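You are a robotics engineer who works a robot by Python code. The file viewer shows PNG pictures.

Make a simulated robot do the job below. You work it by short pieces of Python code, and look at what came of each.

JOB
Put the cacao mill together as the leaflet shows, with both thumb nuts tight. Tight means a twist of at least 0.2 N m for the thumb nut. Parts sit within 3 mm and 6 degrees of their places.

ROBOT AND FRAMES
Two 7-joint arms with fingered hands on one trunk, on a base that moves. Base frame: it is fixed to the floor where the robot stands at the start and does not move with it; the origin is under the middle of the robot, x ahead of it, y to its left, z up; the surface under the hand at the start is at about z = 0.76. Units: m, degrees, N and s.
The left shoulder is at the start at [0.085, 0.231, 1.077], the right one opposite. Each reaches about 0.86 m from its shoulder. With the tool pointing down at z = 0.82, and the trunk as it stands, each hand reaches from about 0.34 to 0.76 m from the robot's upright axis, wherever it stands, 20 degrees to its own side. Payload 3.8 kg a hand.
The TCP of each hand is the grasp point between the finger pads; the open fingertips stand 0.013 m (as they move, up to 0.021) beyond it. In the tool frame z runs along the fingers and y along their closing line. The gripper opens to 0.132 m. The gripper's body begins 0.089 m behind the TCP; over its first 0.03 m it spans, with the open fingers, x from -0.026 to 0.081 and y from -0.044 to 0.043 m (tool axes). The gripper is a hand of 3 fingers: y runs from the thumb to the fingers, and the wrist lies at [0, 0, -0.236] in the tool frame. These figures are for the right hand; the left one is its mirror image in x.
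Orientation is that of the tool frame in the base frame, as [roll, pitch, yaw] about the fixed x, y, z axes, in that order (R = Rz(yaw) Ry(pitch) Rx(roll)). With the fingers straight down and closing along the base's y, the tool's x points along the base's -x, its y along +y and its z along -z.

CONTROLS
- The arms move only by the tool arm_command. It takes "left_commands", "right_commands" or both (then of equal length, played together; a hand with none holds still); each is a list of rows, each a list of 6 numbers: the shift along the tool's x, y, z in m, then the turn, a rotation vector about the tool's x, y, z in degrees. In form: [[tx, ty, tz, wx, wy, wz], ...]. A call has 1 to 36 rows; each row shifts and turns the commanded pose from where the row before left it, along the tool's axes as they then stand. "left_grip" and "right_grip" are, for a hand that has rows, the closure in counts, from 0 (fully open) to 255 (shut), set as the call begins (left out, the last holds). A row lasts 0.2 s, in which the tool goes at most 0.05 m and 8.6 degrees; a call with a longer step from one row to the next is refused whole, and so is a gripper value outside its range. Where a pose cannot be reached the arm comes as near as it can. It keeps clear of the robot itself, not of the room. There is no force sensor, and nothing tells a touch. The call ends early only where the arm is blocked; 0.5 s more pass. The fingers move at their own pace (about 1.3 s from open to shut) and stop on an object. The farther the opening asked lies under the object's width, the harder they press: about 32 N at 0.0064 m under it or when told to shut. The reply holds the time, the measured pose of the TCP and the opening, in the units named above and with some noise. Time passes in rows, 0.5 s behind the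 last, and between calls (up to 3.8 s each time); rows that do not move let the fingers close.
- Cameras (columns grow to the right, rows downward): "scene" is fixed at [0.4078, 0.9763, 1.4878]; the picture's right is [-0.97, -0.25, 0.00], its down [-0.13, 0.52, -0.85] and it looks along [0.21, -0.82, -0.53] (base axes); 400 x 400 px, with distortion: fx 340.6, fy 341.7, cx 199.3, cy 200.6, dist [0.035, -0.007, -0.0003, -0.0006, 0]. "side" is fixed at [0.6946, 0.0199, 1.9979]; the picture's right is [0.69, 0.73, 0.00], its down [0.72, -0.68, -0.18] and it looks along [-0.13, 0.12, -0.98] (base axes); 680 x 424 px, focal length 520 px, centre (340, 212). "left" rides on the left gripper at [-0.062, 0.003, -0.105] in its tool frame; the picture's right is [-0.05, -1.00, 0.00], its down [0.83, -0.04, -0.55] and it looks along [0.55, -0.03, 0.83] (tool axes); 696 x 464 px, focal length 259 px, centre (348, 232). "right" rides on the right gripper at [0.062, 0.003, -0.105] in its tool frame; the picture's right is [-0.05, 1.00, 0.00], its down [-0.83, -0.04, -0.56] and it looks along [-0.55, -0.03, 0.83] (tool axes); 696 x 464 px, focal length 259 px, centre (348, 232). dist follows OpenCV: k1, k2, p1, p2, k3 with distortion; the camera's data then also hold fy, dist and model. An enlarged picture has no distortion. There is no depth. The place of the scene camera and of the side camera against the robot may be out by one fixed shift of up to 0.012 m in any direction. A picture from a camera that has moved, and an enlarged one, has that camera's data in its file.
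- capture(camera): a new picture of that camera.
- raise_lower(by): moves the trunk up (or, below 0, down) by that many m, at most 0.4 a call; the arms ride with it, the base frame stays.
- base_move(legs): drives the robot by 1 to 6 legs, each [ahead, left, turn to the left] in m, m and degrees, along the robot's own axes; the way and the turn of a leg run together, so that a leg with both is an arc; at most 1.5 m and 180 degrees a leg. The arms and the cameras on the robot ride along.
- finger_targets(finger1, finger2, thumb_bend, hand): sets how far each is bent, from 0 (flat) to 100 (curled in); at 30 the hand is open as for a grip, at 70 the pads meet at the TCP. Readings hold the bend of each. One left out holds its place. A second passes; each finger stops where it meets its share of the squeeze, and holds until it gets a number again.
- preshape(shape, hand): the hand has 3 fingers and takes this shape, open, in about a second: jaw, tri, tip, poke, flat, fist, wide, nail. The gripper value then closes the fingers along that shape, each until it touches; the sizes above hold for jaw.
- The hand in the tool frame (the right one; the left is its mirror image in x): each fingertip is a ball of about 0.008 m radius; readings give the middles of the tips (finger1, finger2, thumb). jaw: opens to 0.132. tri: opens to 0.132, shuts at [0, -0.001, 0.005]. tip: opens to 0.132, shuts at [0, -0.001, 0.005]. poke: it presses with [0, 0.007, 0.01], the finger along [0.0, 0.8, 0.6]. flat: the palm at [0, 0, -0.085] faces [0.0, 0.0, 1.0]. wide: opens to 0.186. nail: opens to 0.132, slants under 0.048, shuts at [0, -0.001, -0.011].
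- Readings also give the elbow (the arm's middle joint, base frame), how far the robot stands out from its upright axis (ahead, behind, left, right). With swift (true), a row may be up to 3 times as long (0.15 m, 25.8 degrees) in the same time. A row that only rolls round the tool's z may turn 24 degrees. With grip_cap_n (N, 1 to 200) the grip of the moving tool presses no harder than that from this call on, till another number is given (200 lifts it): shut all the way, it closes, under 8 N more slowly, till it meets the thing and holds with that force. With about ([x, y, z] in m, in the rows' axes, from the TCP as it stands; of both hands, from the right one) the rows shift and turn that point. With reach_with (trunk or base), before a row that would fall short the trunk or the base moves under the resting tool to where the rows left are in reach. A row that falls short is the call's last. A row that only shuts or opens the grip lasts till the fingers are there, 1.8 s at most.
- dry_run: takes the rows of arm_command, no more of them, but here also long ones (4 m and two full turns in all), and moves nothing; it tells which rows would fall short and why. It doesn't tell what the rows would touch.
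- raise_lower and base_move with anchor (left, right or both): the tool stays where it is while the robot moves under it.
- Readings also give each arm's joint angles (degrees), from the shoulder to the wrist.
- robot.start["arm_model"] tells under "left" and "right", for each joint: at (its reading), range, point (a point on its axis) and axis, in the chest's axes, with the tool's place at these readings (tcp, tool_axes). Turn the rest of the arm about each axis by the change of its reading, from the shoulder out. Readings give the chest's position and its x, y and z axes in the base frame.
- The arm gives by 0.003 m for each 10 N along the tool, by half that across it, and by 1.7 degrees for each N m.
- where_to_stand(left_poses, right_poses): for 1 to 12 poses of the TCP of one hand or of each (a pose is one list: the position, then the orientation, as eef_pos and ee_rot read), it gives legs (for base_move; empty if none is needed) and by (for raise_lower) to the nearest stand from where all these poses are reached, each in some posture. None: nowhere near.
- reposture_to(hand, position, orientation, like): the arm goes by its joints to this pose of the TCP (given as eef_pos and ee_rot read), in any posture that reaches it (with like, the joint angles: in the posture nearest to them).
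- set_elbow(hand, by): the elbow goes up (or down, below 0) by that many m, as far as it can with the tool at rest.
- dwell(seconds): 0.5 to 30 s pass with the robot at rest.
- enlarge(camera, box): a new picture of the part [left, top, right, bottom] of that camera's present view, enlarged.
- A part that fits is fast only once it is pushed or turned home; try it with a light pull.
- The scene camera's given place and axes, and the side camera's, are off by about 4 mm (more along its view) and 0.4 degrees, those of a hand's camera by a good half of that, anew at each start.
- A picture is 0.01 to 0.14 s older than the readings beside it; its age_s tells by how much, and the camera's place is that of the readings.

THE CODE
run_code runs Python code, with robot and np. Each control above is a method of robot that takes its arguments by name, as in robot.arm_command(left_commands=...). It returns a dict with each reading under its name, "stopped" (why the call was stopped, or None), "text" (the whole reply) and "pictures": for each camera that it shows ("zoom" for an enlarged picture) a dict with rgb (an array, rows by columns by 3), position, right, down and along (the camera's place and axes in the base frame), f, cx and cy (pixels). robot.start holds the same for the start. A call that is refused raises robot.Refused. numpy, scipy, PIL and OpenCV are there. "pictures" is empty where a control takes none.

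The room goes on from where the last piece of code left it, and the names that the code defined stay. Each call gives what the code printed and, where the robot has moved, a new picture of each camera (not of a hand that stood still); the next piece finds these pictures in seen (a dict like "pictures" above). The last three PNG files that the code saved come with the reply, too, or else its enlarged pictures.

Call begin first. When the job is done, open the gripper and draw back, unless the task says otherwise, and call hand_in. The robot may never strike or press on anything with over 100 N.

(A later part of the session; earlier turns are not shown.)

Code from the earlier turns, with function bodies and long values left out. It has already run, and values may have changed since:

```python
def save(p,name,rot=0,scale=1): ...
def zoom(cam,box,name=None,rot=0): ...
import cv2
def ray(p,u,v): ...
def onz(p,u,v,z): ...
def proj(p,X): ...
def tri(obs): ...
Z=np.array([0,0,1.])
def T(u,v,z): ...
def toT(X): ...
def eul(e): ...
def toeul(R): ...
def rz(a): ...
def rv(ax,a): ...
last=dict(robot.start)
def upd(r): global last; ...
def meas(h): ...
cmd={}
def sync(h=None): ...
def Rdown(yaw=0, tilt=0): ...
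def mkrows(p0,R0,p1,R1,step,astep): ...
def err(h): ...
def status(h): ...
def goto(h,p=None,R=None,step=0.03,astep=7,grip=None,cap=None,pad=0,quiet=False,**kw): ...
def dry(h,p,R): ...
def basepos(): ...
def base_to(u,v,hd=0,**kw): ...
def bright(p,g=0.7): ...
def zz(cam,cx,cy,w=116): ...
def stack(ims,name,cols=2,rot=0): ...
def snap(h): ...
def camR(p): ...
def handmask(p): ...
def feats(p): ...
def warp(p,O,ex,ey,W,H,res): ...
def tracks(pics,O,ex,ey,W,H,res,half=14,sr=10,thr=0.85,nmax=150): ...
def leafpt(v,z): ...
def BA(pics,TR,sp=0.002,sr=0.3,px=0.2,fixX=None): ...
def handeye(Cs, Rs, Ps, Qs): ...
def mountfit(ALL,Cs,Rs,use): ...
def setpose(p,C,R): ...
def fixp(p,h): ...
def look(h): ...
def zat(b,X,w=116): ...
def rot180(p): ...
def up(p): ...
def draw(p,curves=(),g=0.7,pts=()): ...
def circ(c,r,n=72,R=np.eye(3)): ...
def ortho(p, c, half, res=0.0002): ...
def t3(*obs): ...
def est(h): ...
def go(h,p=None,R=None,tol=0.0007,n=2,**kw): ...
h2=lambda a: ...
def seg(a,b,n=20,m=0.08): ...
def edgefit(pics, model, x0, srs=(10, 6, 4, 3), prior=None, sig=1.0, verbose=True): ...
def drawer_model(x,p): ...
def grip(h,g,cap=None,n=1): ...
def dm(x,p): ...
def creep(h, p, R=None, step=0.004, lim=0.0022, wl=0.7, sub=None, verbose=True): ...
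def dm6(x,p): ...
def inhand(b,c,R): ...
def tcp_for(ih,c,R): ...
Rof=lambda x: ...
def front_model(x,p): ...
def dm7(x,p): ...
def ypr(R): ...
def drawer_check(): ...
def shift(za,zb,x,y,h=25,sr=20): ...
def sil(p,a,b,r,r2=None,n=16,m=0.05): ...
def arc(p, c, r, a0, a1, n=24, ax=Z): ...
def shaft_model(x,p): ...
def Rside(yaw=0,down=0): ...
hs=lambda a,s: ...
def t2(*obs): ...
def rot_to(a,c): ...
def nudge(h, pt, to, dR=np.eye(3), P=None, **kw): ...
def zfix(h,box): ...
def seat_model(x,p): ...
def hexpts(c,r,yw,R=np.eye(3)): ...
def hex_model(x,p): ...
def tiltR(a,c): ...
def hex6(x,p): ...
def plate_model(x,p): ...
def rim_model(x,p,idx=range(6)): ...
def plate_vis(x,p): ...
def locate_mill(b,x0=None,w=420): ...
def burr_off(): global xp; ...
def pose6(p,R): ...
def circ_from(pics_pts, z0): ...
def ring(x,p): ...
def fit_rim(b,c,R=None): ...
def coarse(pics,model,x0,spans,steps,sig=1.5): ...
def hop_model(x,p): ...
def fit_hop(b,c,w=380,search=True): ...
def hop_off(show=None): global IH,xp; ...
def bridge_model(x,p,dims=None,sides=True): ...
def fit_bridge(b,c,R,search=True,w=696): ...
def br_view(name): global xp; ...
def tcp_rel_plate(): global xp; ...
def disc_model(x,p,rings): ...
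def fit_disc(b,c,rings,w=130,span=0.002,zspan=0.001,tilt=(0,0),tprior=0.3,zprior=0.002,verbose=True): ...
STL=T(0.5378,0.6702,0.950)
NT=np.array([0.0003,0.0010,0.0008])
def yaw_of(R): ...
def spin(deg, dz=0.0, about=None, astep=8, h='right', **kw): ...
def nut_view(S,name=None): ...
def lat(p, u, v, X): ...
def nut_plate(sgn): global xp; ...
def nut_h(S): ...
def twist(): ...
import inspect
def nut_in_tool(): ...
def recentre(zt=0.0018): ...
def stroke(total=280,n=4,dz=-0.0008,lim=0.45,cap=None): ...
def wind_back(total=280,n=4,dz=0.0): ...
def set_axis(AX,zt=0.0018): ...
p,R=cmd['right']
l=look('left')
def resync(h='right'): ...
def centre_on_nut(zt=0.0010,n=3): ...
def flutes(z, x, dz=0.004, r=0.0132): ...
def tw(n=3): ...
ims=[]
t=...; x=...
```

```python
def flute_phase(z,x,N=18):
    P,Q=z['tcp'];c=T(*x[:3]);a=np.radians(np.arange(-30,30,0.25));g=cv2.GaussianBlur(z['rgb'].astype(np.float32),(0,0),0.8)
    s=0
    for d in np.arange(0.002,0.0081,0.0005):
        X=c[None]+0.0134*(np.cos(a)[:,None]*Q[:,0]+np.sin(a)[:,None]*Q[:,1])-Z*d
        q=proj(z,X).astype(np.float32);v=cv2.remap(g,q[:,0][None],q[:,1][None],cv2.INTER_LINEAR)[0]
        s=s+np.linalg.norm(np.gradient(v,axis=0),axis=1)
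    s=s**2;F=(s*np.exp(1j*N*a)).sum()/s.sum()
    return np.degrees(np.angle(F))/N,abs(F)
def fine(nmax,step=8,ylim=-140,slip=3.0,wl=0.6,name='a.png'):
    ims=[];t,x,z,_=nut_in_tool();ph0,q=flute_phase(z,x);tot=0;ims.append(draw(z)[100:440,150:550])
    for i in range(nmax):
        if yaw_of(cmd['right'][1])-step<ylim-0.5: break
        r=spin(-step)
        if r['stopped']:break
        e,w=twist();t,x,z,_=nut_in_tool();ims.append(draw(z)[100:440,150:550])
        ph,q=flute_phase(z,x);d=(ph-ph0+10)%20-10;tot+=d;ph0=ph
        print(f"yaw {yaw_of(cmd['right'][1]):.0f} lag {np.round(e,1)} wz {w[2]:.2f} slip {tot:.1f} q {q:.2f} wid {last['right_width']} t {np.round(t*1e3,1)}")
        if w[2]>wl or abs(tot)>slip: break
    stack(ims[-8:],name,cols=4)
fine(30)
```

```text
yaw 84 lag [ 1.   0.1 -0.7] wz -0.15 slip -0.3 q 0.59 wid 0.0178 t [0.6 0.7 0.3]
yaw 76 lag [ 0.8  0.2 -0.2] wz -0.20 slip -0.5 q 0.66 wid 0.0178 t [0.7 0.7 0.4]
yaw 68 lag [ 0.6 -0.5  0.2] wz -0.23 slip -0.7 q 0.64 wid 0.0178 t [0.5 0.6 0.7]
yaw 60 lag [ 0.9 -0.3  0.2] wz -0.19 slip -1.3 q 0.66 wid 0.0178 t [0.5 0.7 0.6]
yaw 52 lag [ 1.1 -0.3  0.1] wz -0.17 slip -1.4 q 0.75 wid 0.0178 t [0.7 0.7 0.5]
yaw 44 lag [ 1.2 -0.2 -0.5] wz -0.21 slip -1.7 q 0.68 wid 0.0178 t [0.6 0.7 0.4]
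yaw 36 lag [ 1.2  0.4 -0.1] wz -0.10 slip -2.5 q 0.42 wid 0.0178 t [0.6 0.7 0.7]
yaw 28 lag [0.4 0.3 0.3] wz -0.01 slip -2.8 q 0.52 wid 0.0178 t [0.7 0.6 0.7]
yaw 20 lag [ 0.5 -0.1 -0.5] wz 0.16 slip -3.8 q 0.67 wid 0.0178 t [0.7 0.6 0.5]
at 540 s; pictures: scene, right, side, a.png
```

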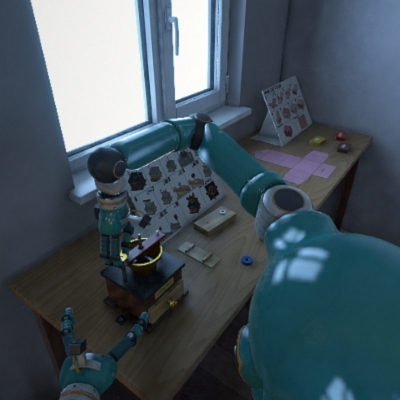

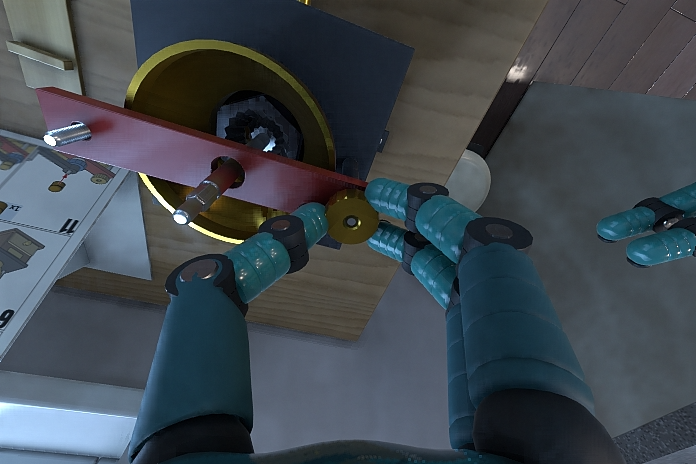

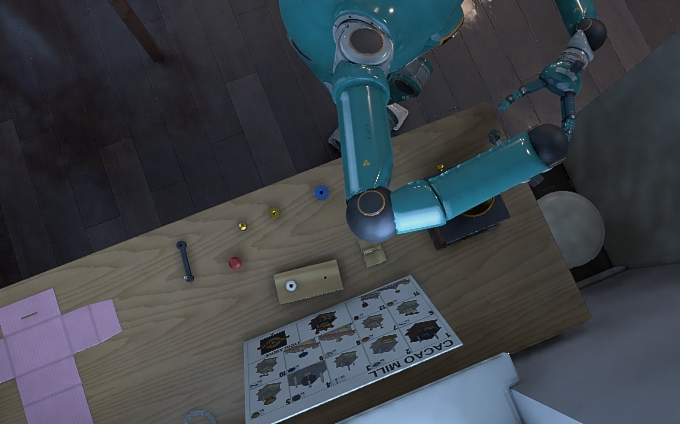

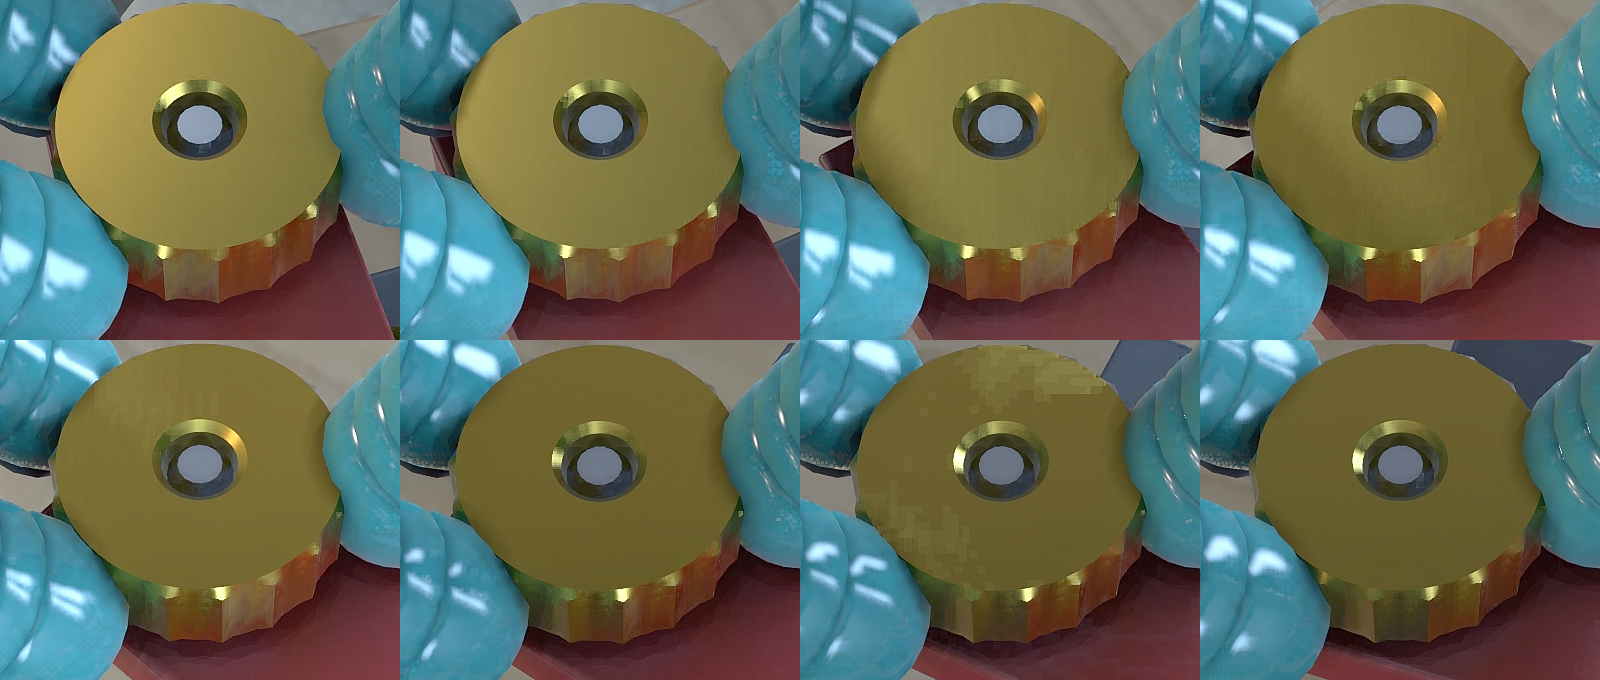

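```python
fine(6,step=5,slip=5,wl=0.45)
for i in range(3):
    upd(robot.arm_command(right_commands=[[0]*6]));print(np.round(twist()[1],2),last['right_joint angles'])
```

```text
yaw 15 lag [ 0.6 -0.7 -0.2] wz 0.13 slip -1.1 q 0.72 wid 0.0177 t [0.6 0.7 0.6]
yaw 10 lag [ 1.1  0.  -0.7] wz 0.34 slip -1.7 q 0.76 wid 0.0177 t [0.7 0.7 0.5]
yaw 5 lag [ 0.8 -0.2 -1. ] wz -0.04 slip -3.0 q 0.80 wid 0.0177 t [0.3 0.7 0.5]
yaw -0 lag [ 0.3  0.1 -0.2] wz 0.19 slip -3.7 q 0.84 wid 0.0177 t [0.3 0.7 0.7]
yaw -5 lag [-0.1 -0.9 -0.8] wz 0.29 slip -4.3 q 0.83 wid 0.0177 t [0.2 0.6 0.5]
yaw -10 lag [-0.3 -1.1 -0.8] wz -0.08 slip -5.0 q 0.82 wid 0.0177 t [0.3 0.8 0.4]
[ 0.18 -0.03 -0.01] [119.8, 83.5, -75.0, 118.0, 107.7, -91.9, 14.6]
[ 0.19 -0.03  0.  ] [119.8, 83.5, -75.0, 118.0, 107.7, -91.9, 14.6]
[ 0.19 -0.03  0.  ] [119.8, 83.5, -75.0, 118.0, 107.7, -91.9, 14.6]
at 544 s; pictures: scene, right, side, a.png
```

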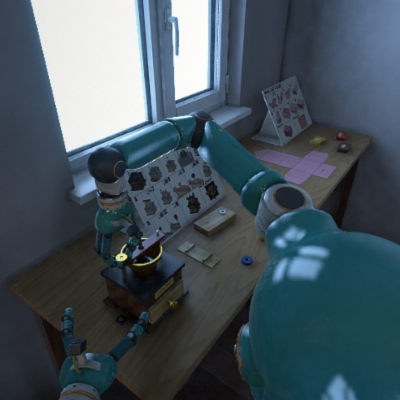

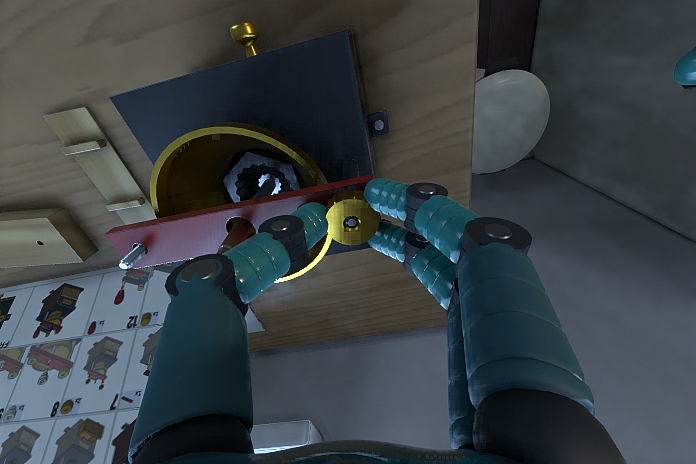

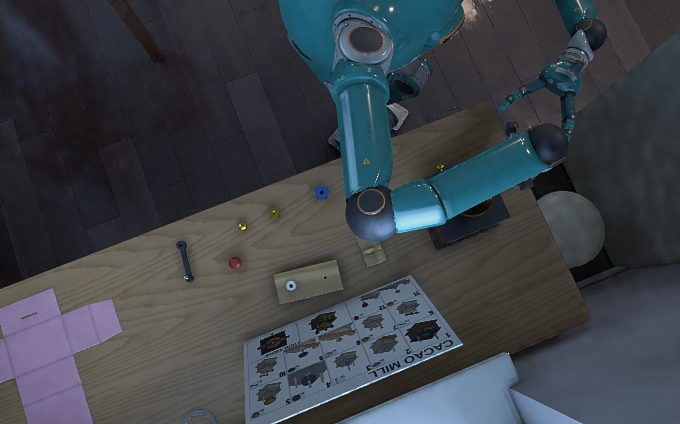

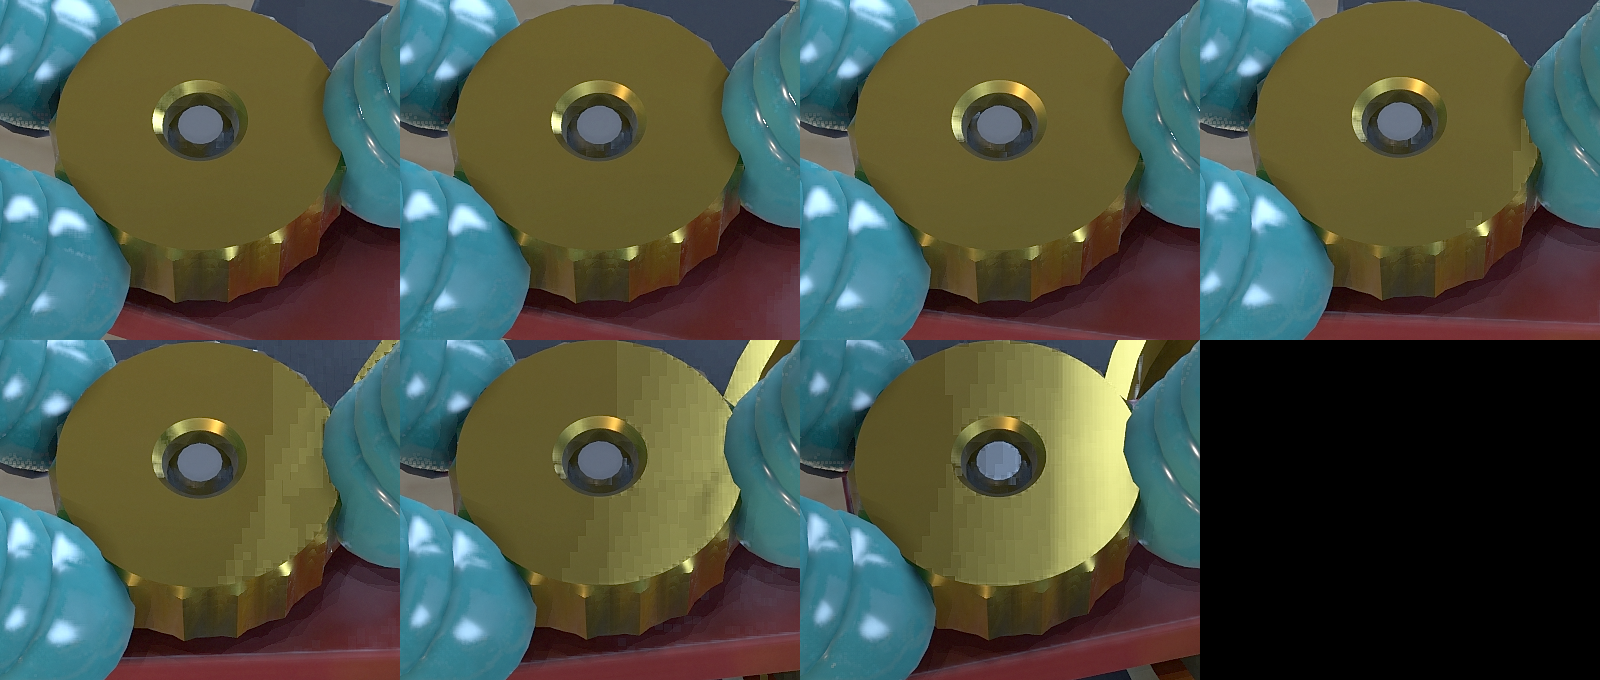

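```python
AM=robot.start['arm_model']
print({k:(type(v)) for k,v in AM['right'].items()});print([k for k in last.keys()])
def fine2(nmax,step=5,ylim=-140,frac=0.6,wl=0.9,name='a.png'):
    ims=[];t,x,z,_=nut_in_tool();ph0,q=flute_phase(z,x);tot=0;ims.append(draw(z)[100:440,150:550]);k=0
    for i in range(nmax):
        if yaw_of(cmd['right'][1])-step<ylim-0.5: break
        r=spin(-step)
        if r['stopped']:break
        e,w=twist();t,x,z,_=nut_in_tool();ims.append(draw(z)[100:440,150:550])
        ph,q=flute_phase(z,x);d=(ph-ph0+10)%20-10;tot+=d;ph0=ph
        print(f"yaw {yaw_of(cmd['right'][1]):.0f} lag {np.round(e,1)} wz {w[2]:.2f} slip {d:.1f} tot {tot:.1f} q {q:.2f} wid {last['right_width']} t {np.round(t*1e3,1)} j {last['right_joint angles']}")
        k=k+1 if abs(d)>frac*step else 0
        if w[2]>wl or k>=2: break
    stack(ims[-8:],name,cols=4)
fine2(10)
```

```text
{'at': <class 'list'>, 'range': <class 'list'>, 'point': <class 'list'>, 'axis': <class 'list'>, 'slides': <class 'list'>, 'tcp': <class 'list'>, 'tool_axes': <class 'list'>}
['stopped', 'text', 't', 'left_eef_pos', 'left_ee_rot', 'left_width', 'left_shape', 'left_bend', 'left_fingertips', 'left_joint angles', 'left_elbow', 'right_eef_pos', 'right_ee_rot', 'right_width', 'right_shape', 'right_bend', 'right_fingertips', 'right_joint angles', 'right_elbow', 'trunk travel left (down, up)', 'robot x, y, heading', 'stands out', 'chest position', 'chest axes', 'pictures', 'arm_model', "right joints allow a turn about the tool's z of", 'taken', "left joints allow a turn about the tool's z of", 'right hand out of reach, approached as far as the arm can']
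yaw -15 lag [-0.1 -0.9 -1.1] wz 0.10 slip -0.8 tot -0.8 q 0.80 wid 0.0177 t [0.3 0.9 0.5] j [119.9, 83.5, -75.0, 118.0, 107.7, -91.9, 19.4]
yaw -20 lag [ 0.7 -0.8 -0.4] wz 0.14 slip -1.5 tot -2.3 q 0.76 wid 0.018 t [-0.   1.1  0.8] j [120.0, 83.6, -75.1, 118.1, 107.8, -91.9, 24.5]
yaw -25 lag [-1.5  0.6 -0.5] wz -0.21 slip -4.6 tot -6.9 q 0.57 wid 0.0181 t [-1.3  1.1  0.8] j [120.4, 83.5, -76.4, 118.1, 107.8, -91.0, 29.8]
yaw -30 lag [-1.1  1.  -0.6] wz -0.10 slip -3.6 tot -10.5 q 0.57 wid 0.0175 t [-1.9  1.   0.8] j [120.5, 83.6, -76.4, 118.2, 107.9, -90.8, 34.7]
at 547 s; pictures: scene, right, side, a.png
```

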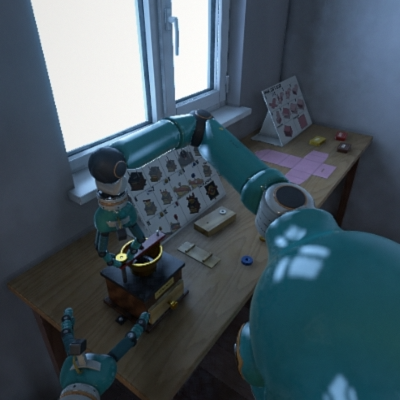

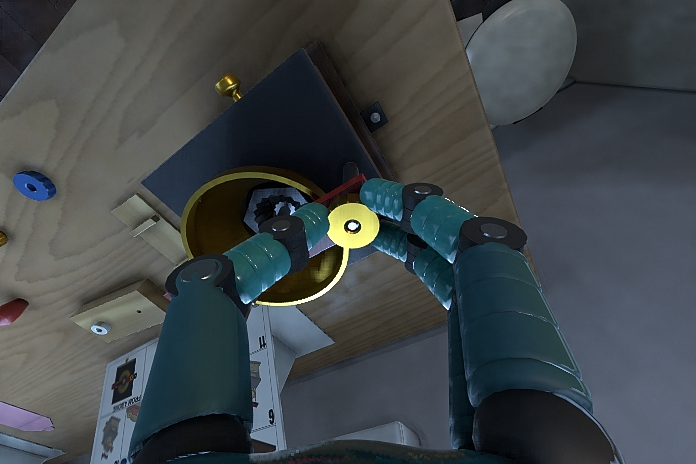

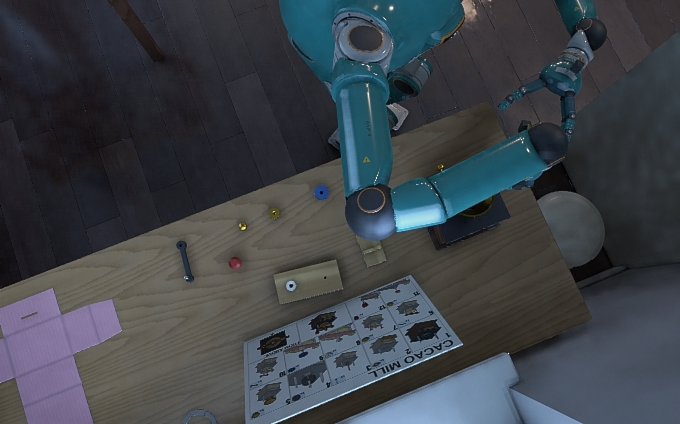

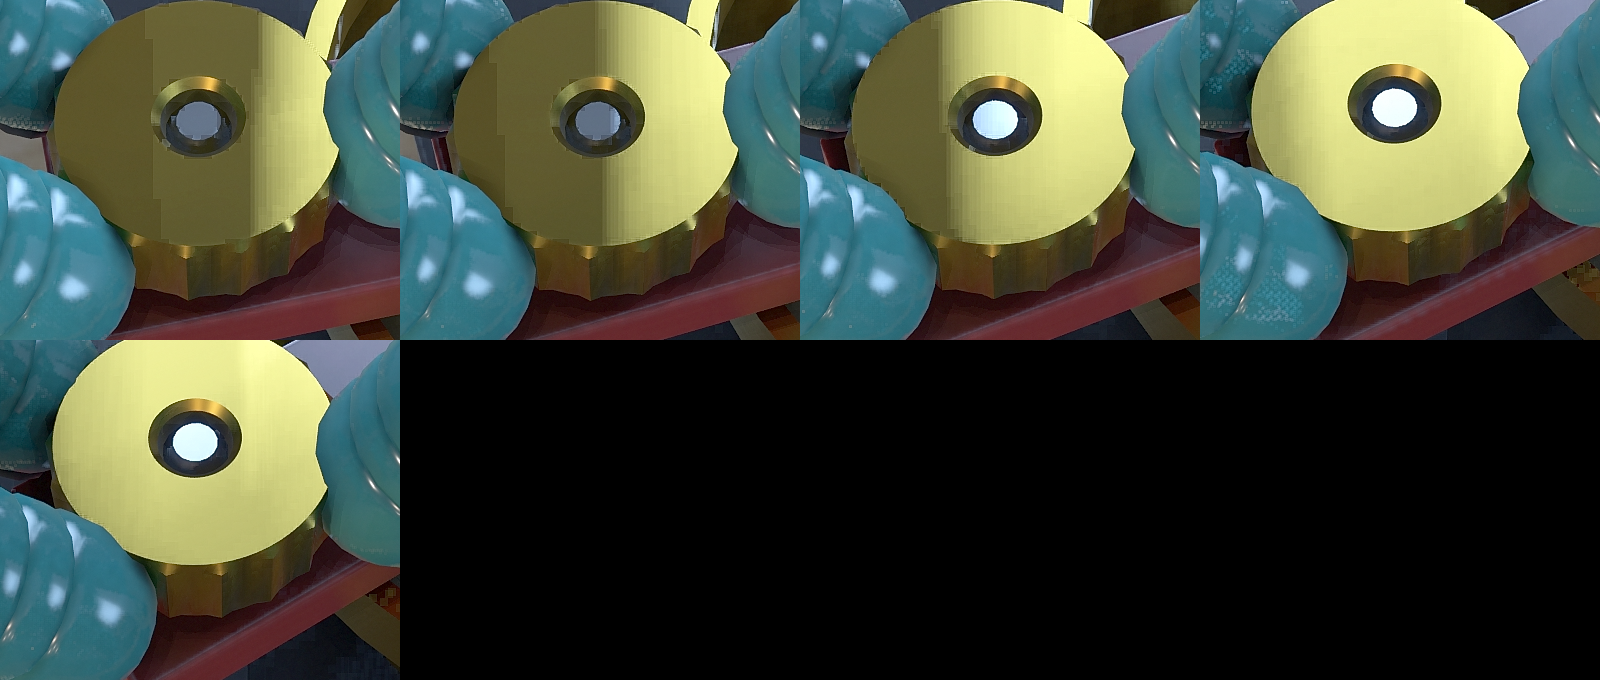

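```python
j0=last['right_joint angles'];w0=twist()[1]
grip('right',192,n=2);print('springback',np.round(twist()[1]-w0,2),np.array(last['right_joint angles'])-j0)
p,R=cmd['right'];goto('right',p+Z*0.001,R,quiet=True);spin(130)
centre_on_nut(0.0008,n=4)
grip('right',255,cap=32,n=3);print(twist(),last['right_joint angles'])
fine2(12,step=5)
```

```text
grip 192 w 0.033 [60.0, 60.0, 60.0] [[0.0122, 0.0236, 0.0047], [-0.0126, 0.0232, 0.0054], [0.0002, -0.0254, 0.0037]] None
springback [-0.06 -0.06 -0.13] [ 0.   0.  -0.1 -0.2 -0.1 -0.2 -0.1]
nut in tool [0.63 0.04 1.87] [0.5389 0.6707 0.9503]
nut in tool [0.5  0.12 0.19] [0.5384 0.6717 0.9499]
nut in tool [0.1  1.54 0.07] [0.5386 0.6718 0.9504]
nut in tool [0.02 1.48 2.13] [0.5382 0.6715 0.95  ]
grip 255 w 0.0203 [66.0, 65.0, 64.0] [[0.0114, 0.0173, 0.004], [-0.0118, 0.0153, 0.0052], [0.0, -0.0175, 0.003]] None
(array([-0.2785,  0.1252, -1.1423]), array([ 0.344 , -0.0164, -0.1715])) [113.9, 82.5, -67.3, 117.4, 106.5, -94.9, -94.7]
yaw 95 lag [ 0.6 -1.  -0.5] wz 0.01 slip -1.5 tot -1.5 q 0.38 wid 0.0203 t [-0.3  1.5  1.3] j [113.9, 82.5, -68.4, 117.4, 106.3, -94.2, -90.1]
yaw 90 lag [-0.1 -1.1 -0.9] wz 0.30 slip -3.0 tot -4.6 q 0.50 wid 0.02 t [-0.9  1.2  1.5] j [114.0, 82.5, -68.4, 117.4, 106.4, -94.3, -85.3]
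yaw 85 lag [-0.4 -1.2 -0.7] wz 0.36 slip -2.3 tot -6.9 q 0.84 wid 0.0199 t [-1.5  1.1  1.4] j [114.0, 82.7, -68.5, 117.7, 106.3, -94.2, -80.3]
yaw 80 lag [-0.7 -1.5 -0.3] wz 0.36 slip -1.8 tot -8.7 q 0.84 wid 0.0199 t [-1.9  1.1  1.5] j [114.1, 82.8, -68.6, 118.0, 106.2, -94.1, -75.3]
yaw 75 lag [ 0.  -2.1 -0.7] wz 0.51 slip -0.0 tot -8.8 q 0.86 wid 0.0199 t [-1.8  1.2  1.4] j [114.2, 82.6, -68.7, 117.6, 106.4, -94.3, -70.5]
yaw 70 lag [-1.2 -3.1 -0.8] wz 0.52 slip -0.2 tot -8.9 q 0.85 wid 0.0199 t [-1.9  1.2  1.4] j [114.2, 82.6, -68.8, 117.7, 106.4, -94.4, -65.5]
yaw 65 lag [-1.4 -3.3 -0.9] wz 0.58 slip -1.0 tot -10.0 q 0.83 wid 0.0199 t [-2.1  1.4  1.5] j [114.3, 82.7, -68.9, 117.6, 106.5, -94.3, -60.7]
yaw 60 lag [-1.6 -3.  -0.3] wz 0.36 slip -0.2 tot -10.2 q 0.78 wid 0.0199 t [-2.2  1.4  1.5] j [114.3, 82.8, -68.9, 118.0, 106.3, -94.1, -55.2]
yaw 55 lag [-1.6 -3.3 -0.6] wz 0.71 slip -1.0 tot -11.2 q 0.67 wid 0.0199 t [-2.2  1.5  1.5] j [117.7, 83.5, -72.0, 117.8, 107.6, -93.4, -51.0]
yaw 50 lag [-1.9 -3.  -0.8] wz 0.93 slip 0.1 tot -11.1 q 0.63 wid 0.0199 t [-2.1  1.5  1.3] j [117.7, 83.5, -72.0, 117.9, 107.5, -93.2, -46.2]
at 562 s; pictures: scene, right, side, a.png
```

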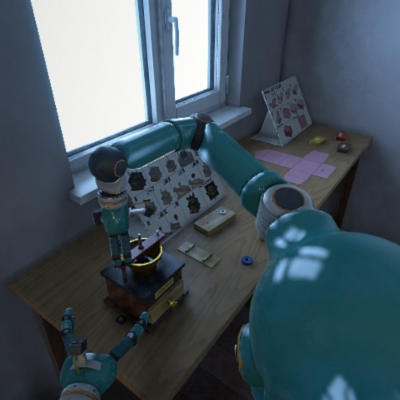

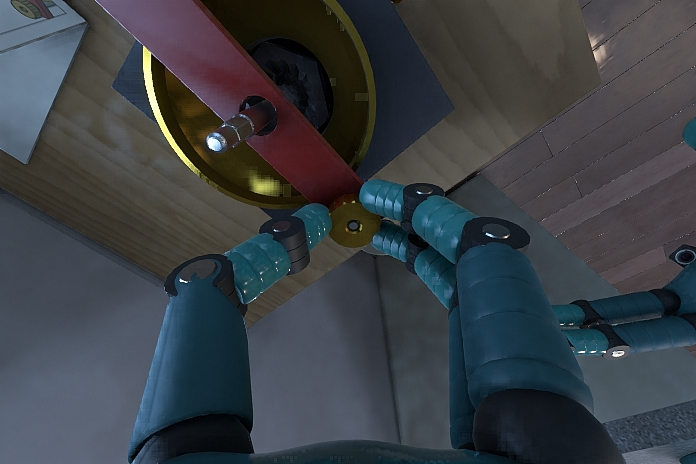

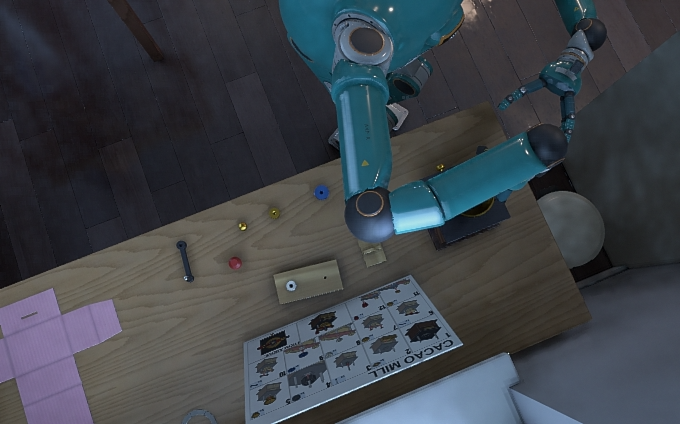

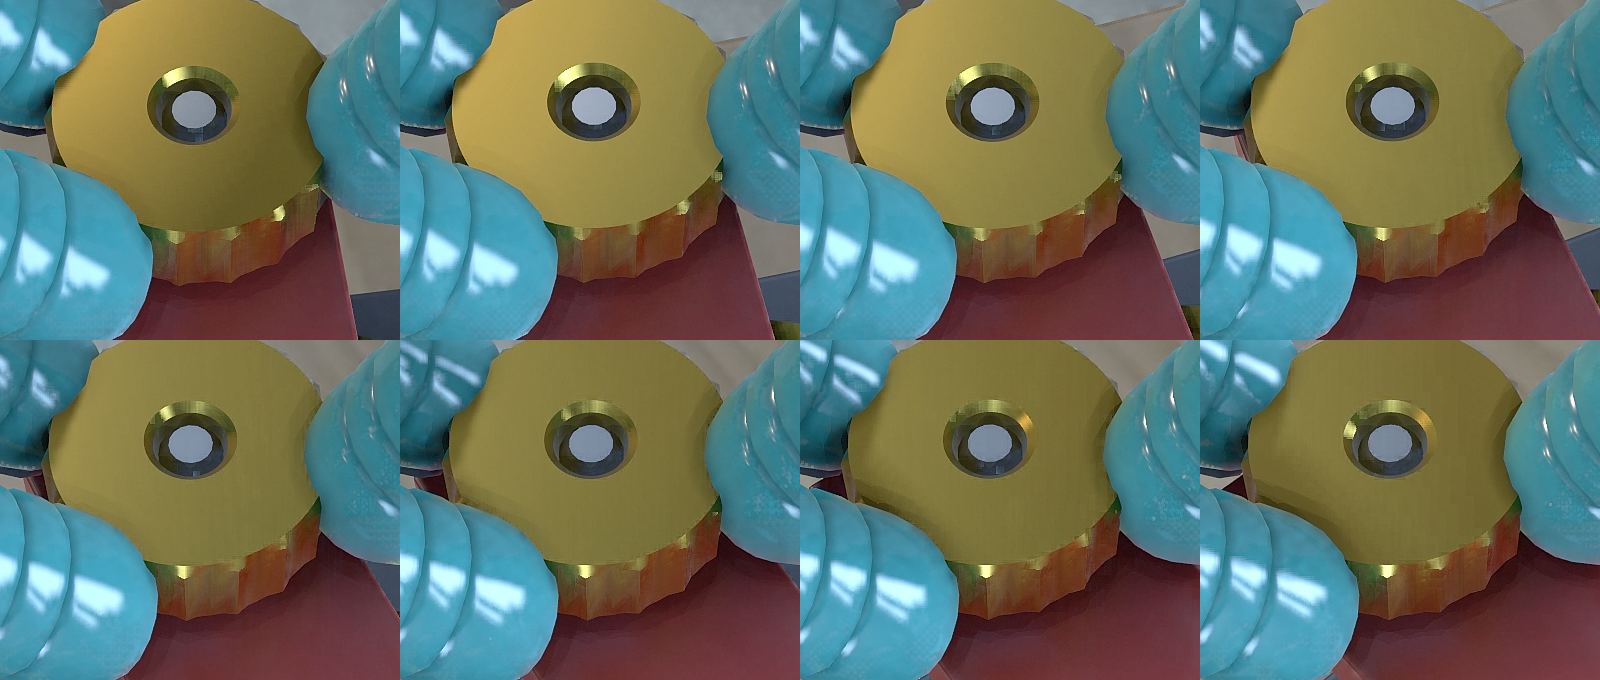

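```python
j0=last['right_joint angles'];w0=twist()[1]
grip('right',190,cap=32,n=3);print('springback',np.round(twist()[1]-w0,2),np.array(last['right_joint angles'])-j0)
p,R=cmd['right'];goto('right',p+Z*0.06,R,step=0.015)
l=look('left')
stack([draw(zat(l,STL-Z*0.008,116)),draw(zat(l,STL-Z*0.012,50))],'a.png')
print(basepos(),last['trunk travel left (down, up)'])
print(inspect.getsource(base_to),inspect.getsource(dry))
```

```text
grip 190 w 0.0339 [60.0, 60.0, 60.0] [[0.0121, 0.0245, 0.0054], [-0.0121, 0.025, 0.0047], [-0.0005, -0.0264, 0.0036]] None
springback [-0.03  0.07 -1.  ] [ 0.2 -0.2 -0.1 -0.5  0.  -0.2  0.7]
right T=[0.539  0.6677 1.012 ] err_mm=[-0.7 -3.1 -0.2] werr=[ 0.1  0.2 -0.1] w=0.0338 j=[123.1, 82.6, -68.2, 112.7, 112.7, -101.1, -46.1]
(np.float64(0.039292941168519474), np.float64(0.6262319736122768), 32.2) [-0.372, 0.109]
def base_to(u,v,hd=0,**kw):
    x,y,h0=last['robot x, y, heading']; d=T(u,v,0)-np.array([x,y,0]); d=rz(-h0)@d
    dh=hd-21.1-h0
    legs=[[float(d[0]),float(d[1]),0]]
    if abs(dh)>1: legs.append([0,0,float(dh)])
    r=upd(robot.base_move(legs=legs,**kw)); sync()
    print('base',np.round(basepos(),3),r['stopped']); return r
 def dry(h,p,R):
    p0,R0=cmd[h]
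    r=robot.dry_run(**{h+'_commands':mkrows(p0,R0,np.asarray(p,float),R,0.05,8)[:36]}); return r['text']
at 565 s; pictures: scene, right, side, a.png
```

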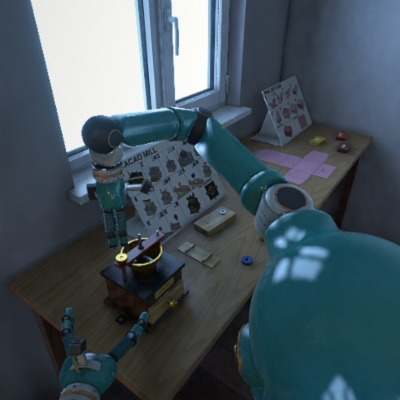

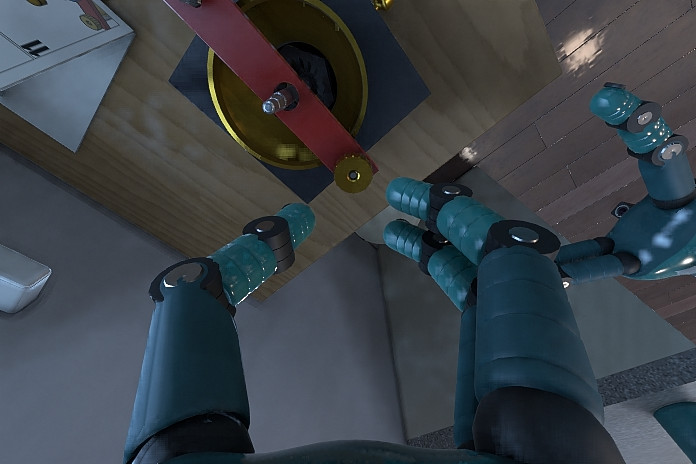

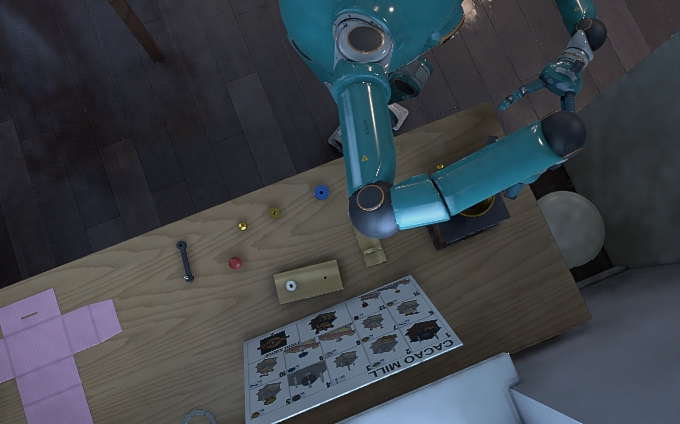

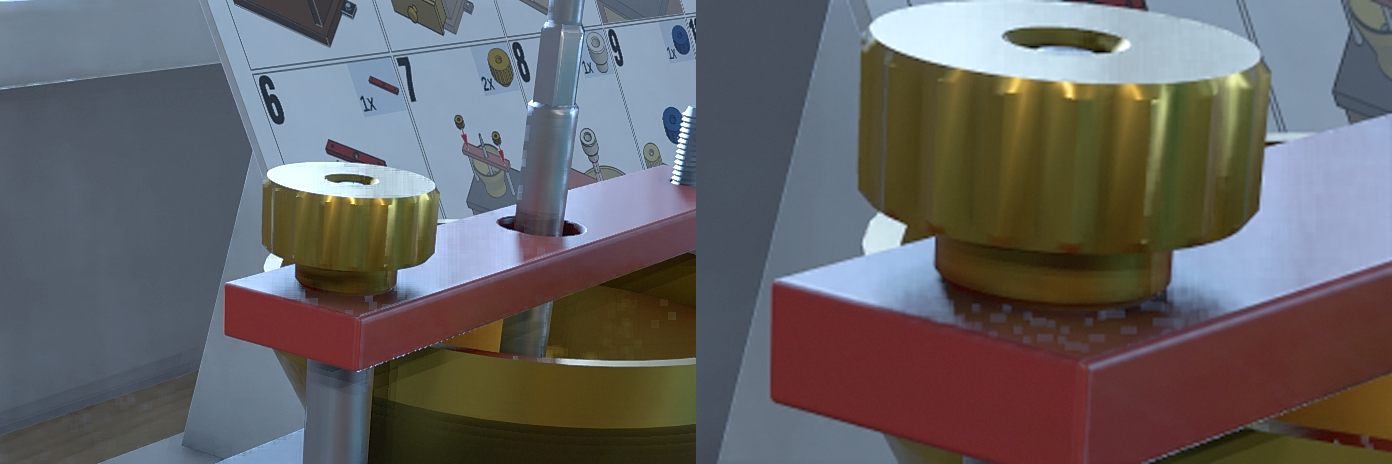

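```python
resync();goto('right',T(0.50,0.60,1.06),Rdown(30,0))
print(toT(np.array(last['right_elbow'])),toT(np.array(last['chest position'])))
def dry2(h,poses):
    p0,R0=cmd[h];rows=[]
    for p,R in poses:
        rows+=mkrows(p0,R0,np.asarray(p,float),R,0.12,25);p0,R0=np.asarray(p,float),R
    return robot.dry_run(**{h+'_commands':rows[:36]})['text']
for nm,(u,v,z) in dict(nut=(0.385,0.20,0.775),bush=(0.566,0.177,0.79),ring=(0.376,0.327,0.772),cap=(0.385,0.12,0.775),knob=(0.46,0.072,0.79),crank=(0.39,-0.03,0.775)).items():
    for yaw in (0,-60):
        print(nm,yaw,dry2('right',[(T(0.45,0.35,1.0),Rdown(yaw,0)),(T(u,v,0.9),Rdown(yaw,0)),(T(u,v,z),Rdown(yaw,0))])[:300].replace('\n',' | '))
```

```text
right T=[0.5017 0.6006 1.0608] err_mm=[1.7 0.6 0.8] werr=[ 0.1 -0.2 -0.4] w=0.0338 j=[130.4, 94.3, -66.2, 120.7, 122.7, -106.4, -25.3]
[0.496  0.3201 1.1982] [0.0745 0.6488 1.0719]
nut 0 right hand would fall short: row 3, 4, 5, 6, 7 (row 3: joint 2, 6 at its end (1 is at the shoulder); short by 0.009 m and 1.0 degrees; another posture of the arm reaches the last pose; with reach_with the robot looks for a place from which the rows are in reach) | right fingertips at the last pose, as
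nut -60 right hand would fall short: row 4, 5, 6, 7, 8 (row 4: joint 2, 6 at its end (1 is at the shoulder); short by 0.011 m and 3.0 degrees; another posture of the arm reaches the last pose; with reach_with the robot looks for a place from which the rows are in reach) | right fingertips at the last pose, as
bush 0 right hand would fall short: row 3, 4, 5, 6 (row 3: joint 2, 6 at its end (1 is at the shoulder); short by 0.009 m and 1.0 degrees; another posture of the arm reaches the last pose; with reach_with the robot looks for a place from which the rows are in reach) | right fingertips at the last pose, as no
bush -60 right hand would fall short: row 4, 5, 6, 7 (row 4: joint 2, 6 at its end (1 is at the shoulder); short by 0.011 m and 3.0 degrees; another posture of the arm reaches the last pose; with reach_with the robot looks for a place from which the rows are in reach) | right fingertips at the last pose, as no
ring 0 right hand would fall short: row 3, 4, 5, 6, 7 (row 3: joint 2, 6 at its end (1 is at the shoulder); short by 0.009 m and 1.0 degrees; the last pose is in reach with the trunk moved by 0.05 m; with reach_with the robot looks for a place from which the rows are in reach) | right fingertips at the last 
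ring -60 right hand would fall short: row 4, 5, 6, 7, 8 (row 4: joint 2, 6 at its end (1 is at the shoulder); short by 0.011 m and 3.0 degrees; the last pose is in reach with the trunk moved by 0.05 m; with reach_with the robot looks for a place from which the rows are in reach) | right fingertips at the last 
cap 0 right hand would fall short: row 3, 4, 5, 6, 7, 8 (row 3: joint 2, 6 at its end (1 is at the shoulder); short by 0.009 m and 1.0 degrees; another posture of the arm reaches the last pose; with reach_with the robot looks for a place from which the rows are in reach) | right fingertips at the last pose,
cap -60 right hand would fall short: row 4, 5, 6, 7, 8, 9 (row 4: joint 2, 6 at its end (1 is at the shoulder); short by 0.011 m and 3.0 degrees; another posture of the arm reaches the last pose; with reach_with the robot looks for a place from which the rows are in reach) | right fingertips at the last pose,
knob 0 right hand would fall short: row 3, 4, 5, 6, 7 (row 3: joint 2, 6 at its end (1 is at the shoulder); short by 0.009 m and 1.0 degrees; another posture of the arm reaches the last pose; with reach_with the robot looks for a place from which the rows are in reach) | right fingertips at the last pose, as
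knob -60 right hand would fall short: row 4, 5, 6, 7, 8 (row 4: joint 2, 6 at its end (1 is at the shoulder); short by 0.011 m and 3.0 degrees; another posture of the arm reaches the last pose; with reach_with the robot looks for a place from which the rows are in reach) | right fingertips at the last pose, as
crank 0 right hand would fall short: row 3, 4, 5, 6, 7, 8, 9 (row 3: joint 2, 6 at its end (1 is at the shoulder); short by 0.009 m and 1.0 degrees; another posture of the arm reaches the last pose; with reach_with the robot looks for a place from which the rows are in reach) | right fingertips at the last po
crank -60 right hand would fall short: row 4, 5, 6, 7, 8, 9, 10 (row 4: joint 2, 6 at its end (1 is at the shoulder); short by 0.011 m and 3.0 degrees; another posture of the arm reaches the last pose; with reach_with the robot looks for a place from which the rows are in reach) | right fingertips at the last p
at 566 s; pictures: scene, right, side
```

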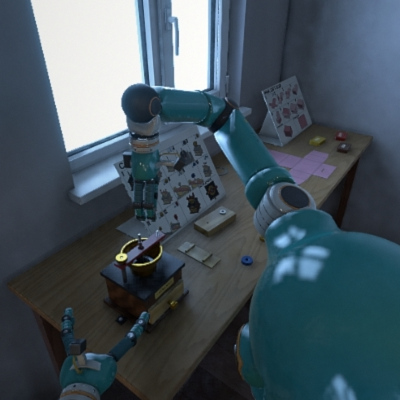

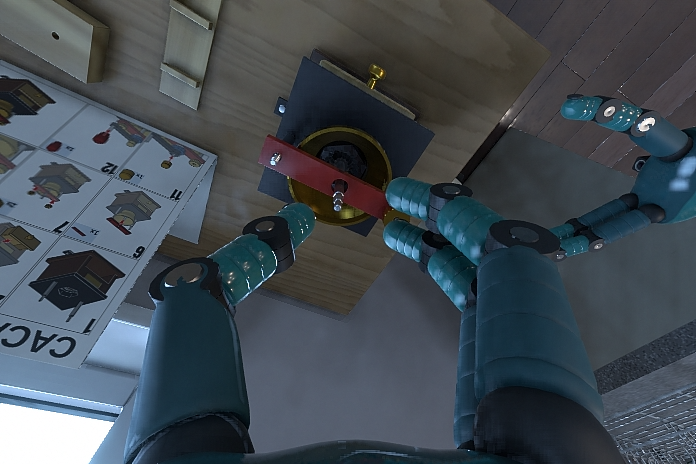

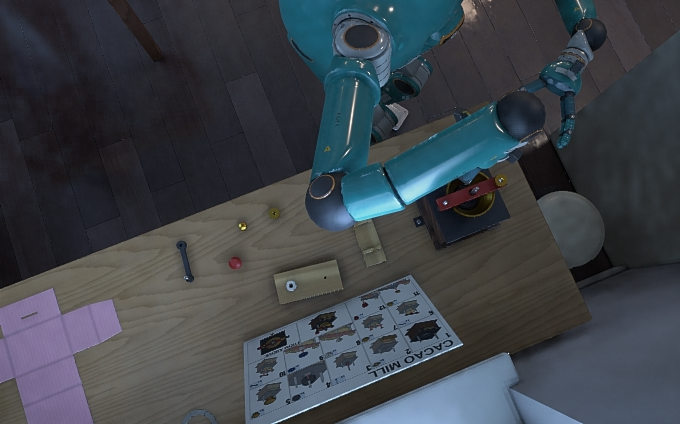

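```python
for nm,(u,v,z) in dict(nut=(0.385,0.20,0.775),bush=(0.566,0.177,0.79),ring=(0.376,0.327,0.772),cap=(0.385,0.12,0.775),knob=(0.46,0.072,0.79),crank=(0.39,-0.03,0.775)).items():
    for yaw in (-30,):
        print(nm,yaw,dry2('right',[(T(0.53,0.42,0.98),Rdown(0,0)),(T(0.53,0.25,0.9),Rdown(yaw,0)),(T(u,v,0.86),Rdown(yaw,0)),(T(u,v,z),Rdown(yaw,0))])[:400].replace('\n',' | '))
print(AM['right']['range'])
```

```text
nut -30 right hand would fall short: row 4, 5, 6, 7 (row 4: joint 2 at its end (1 is at the shoulder); short by 0.058 m and 10.0 degrees; another posture of the arm reaches the last pose; with reach_with the robot looks for a place from which the rows are in reach) | right fingertips at the last pose, as now bent (base frame): [[0.444, 0.075, 0.768], [0.459, 0.056, 0.768], [0.412, 0.034, 0.769]]
bush -30 right hand would fall short: row 4, 5 (row 4: joint 2 at its end (1 is at the shoulder); short by 0.058 m and 10.0 degrees; another posture of the arm reaches the last pose; with reach_with the robot looks for a place from which the rows are in reach) | right fingertips at the last pose, as now bent (base frame): [[0.604, -0.012, 0.784], [0.62, -0.031, 0.784], [0.572, -0.053, 0.785]]
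ring -30 right hand would fall short: row 4, 5, 6, 7 (row 4: joint 2 at its end (1 is at the shoulder); short by 0.058 m and 10.0 degrees; the last pose is in reach with the trunk moved by 0.05 m; with reach_with the robot looks for a place from which the rows are in reach) | right fingertips at the last pose, as now bent (base frame): [[0.482, 0.197, 0.765], [0.497, 0.178, 0.765], [0.45, 0.155, 0.766]]
cap -30 right hand would fall short: row 4, 5, 6, 7 (row 4: joint 2 at its end (1 is at the shoulder); short by 0.058 m and 10.0 degrees; another posture of the arm reaches the last pose; with reach_with the robot looks for a place from which the rows are in reach) | right fingertips at the last pose, as now bent (base frame): [[0.415, 0.001, 0.768], [0.43, -0.018, 0.768], [0.383, -0.041, 0.769]]
knob -30 right hand would fall short: row 4, 5, 6, 7 (row 4: joint 2 at its end (1 is at the shoulder); short by 0.058 m and 10.0 degrees; another posture of the arm reaches the last pose; with reach_with the robot looks for a place from which the rows are in reach) | right fingertips at the last pose, as now bent (base frame): [[0.468, -0.072, 0.783], [0.483, -0.09, 0.783], [0.435, -0.113, 0.784]]
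crank -30 right hand would fall short: row 4, 5, 6, 7, 8 (row 4: joint 2 at its end (1 is at the shoulder); short by 0.058 m and 10.0 degrees; another posture of the arm reaches the last pose; with reach_with the robot looks for a place from which the rows are in reach) | right fingertips at the last pose, as now bent (base frame): [[0.365, -0.141, 0.768], [0.381, -0.16, 0.768], [0.333, -0.183, 0.769]]
[[-66.0, 170.0], [-23.0, 147.0], [-147.0, 147.0], [2.0, 144.0], [-164.0, 164.0], [-115.0, 115.0], [-172.0, 172.0]]
at 566 s; pictures: scene, side
```

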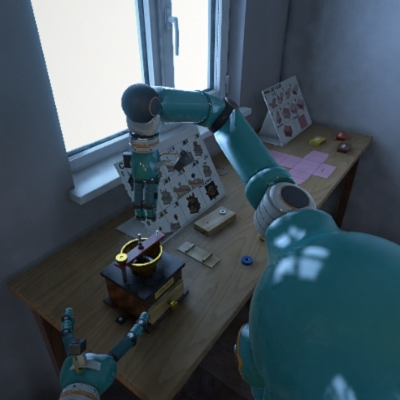

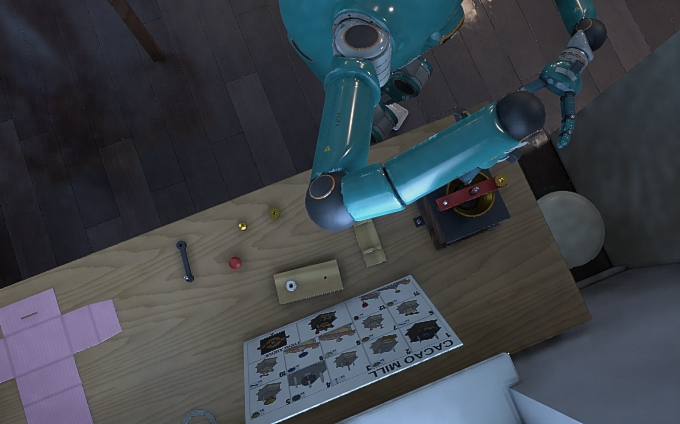

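```python
print(last['stands out'],status('left'),toT(np.array(last['left_elbow'])))
JL_view=list(last['left_joint angles']);VIEW=(T(0.448,0.796,0.931),Rdown(-55,87))
resync('left')
print(dry2('left',[(T(0.44,0.83,1.0),Rdown(-55,80)),(T(0.42,0.90,1.10),Rdown(-45,70))])[:300])
goto('left',T(0.44,0.83,1.0),Rdown(-55,80));goto('left',T(0.42,0.90,1.10),Rdown(-45,70))
print(toT(np.array(last['left_elbow'])))
r=upd(robot.raise_lower(by=0.08));sync();print(status('left'),status('right'),toT(np.array(last['left_elbow'])),toT(np.array(last['right_elbow'])))
```

```text
[0.521, 0.28, 0.45, 0.573] left T=[0.4477 0.798  0.9313] err_mm=[-2.3 -2.   1.3] werr=[-0.3  0.5 -0.4] w=0.132 j=[53.4, 35.8, -26.3, 116.2, -81.5, 43.0, -133.6] [0.0551 1.0797 0.8263]
every row is in reach
left fingertips at the last pose, as now bent (base frame): [[0.787, 0.711, 1.108], [0.784, 0.719, 1.086], [0.649, 0.655, 1.097]]
left T=[0.4407 0.8298 0.9988] err_mm=[ 0.7 -0.2 -1.2] werr=[0.  0.1 0.2] w=0.132 j=[63.6, 45.2, -22.2, 120.5, -82.1, 48.4, -116.9]
left T=[0.4197 0.8996 1.0983] err_mm=[-0.3 -0.4 -1.7] werr=[ 0.3 -0.1  0.5] w=0.132 j=[76.8, 60.9, -13.8, 122.2, -79.0, 58.4, -95.9]
[0.0592 1.1755 0.9956]
left T=[0.4204 0.9009 1.1755] err_mm=[0. 0. 0.] werr=[0. 0. 0.] w=0.132 j=[66.5, 54.3, -17.7, 114.6, -78.4, 59.2, -103.2] right T=[0.501  0.6017 1.1378] err_mm=[0. 0. 0.] werr=[0. 0. 0.] w=0.0338 j=[93.5, 80.6, -38.9, 114.5, 114.6, -114.8, -23.7] [0.0425 1.1503 1.0758] [0.5048 0.3359 1.2368]
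at 570 s; pictures: scene, right, left, side
```

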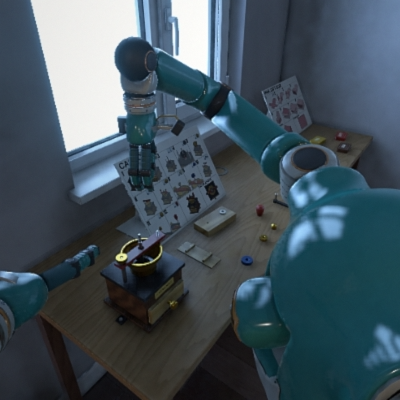

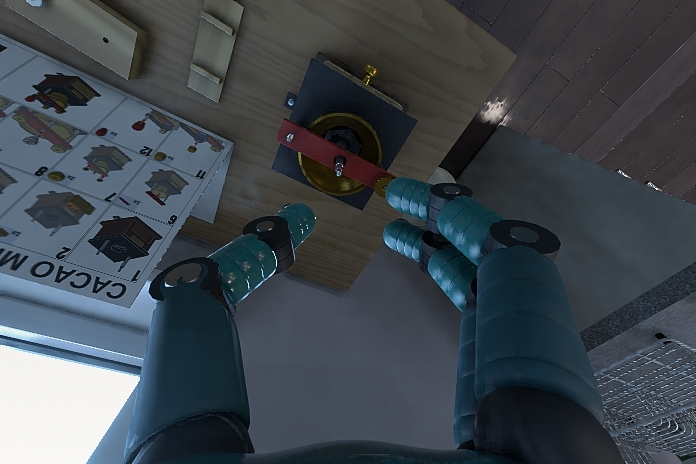

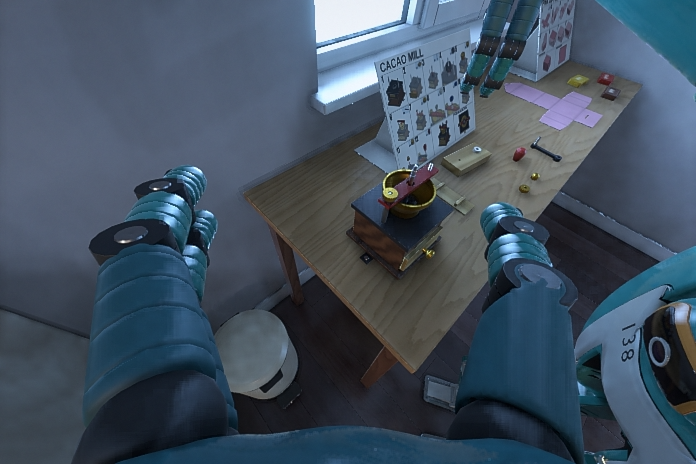

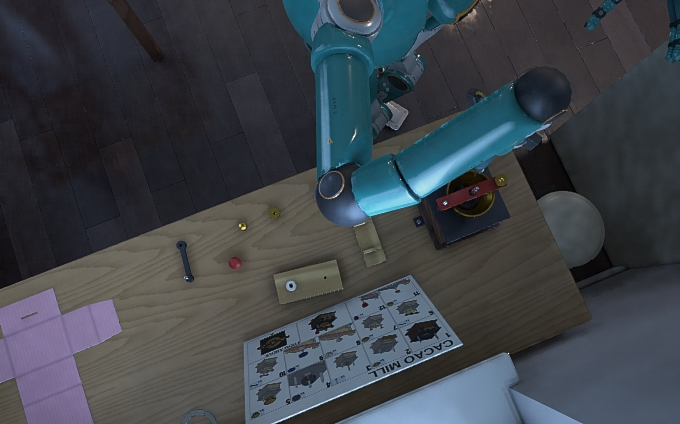

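```python
r=upd(robot.base_move(legs=[[0,0,-45]]));sync();print(r['stopped'],basepos());print(status('right'),status('left'),toT(np.array(last['left_elbow'])),toT(np.array(last['right_elbow'])))
for yaw in (0,-30):
  print(dry2('right',[(T(0.385,0.20,0.95),Rdown(yaw,0)),(T(0.385,0.20,0.775),Rdown(yaw,0))])[:300])
```

```text
None (np.float64(0.037485848854682396), np.float64(0.624248437030998), -11.399999999999999)
right T=[0.3528 0.2887 1.1405] err_mm=[0. 0. 0.] werr=[0. 0. 0.] w=0.0338 j=[93.7, 80.6, -38.9, 114.4, 114.5, -114.8, -23.7] left T=[0.5033 0.5598 1.1786] err_mm=[0. 0. 0.] werr=[0. 0. 0.] w=0.132 j=[66.8, 54.4, -17.6, 114.6, -78.4, 59.3, -103.0] [0.4065 1.0021 1.076 ] [0.1708 0.0934 1.2364]
every row is in reach
right fingertips at the last pose, as now bent (base frame): [[0.43, 0.076, 0.769], [0.453, 0.067, 0.769], [0.423, 0.024, 0.77]]
every row is in reach
right fingertips at the last pose, as now bent (base frame): [[0.444, 0.073, 0.769], [0.459, 0.054, 0.769], [0.412, 0.032, 0.77]]
at 572 s; pictures: scene, right, left, side
```

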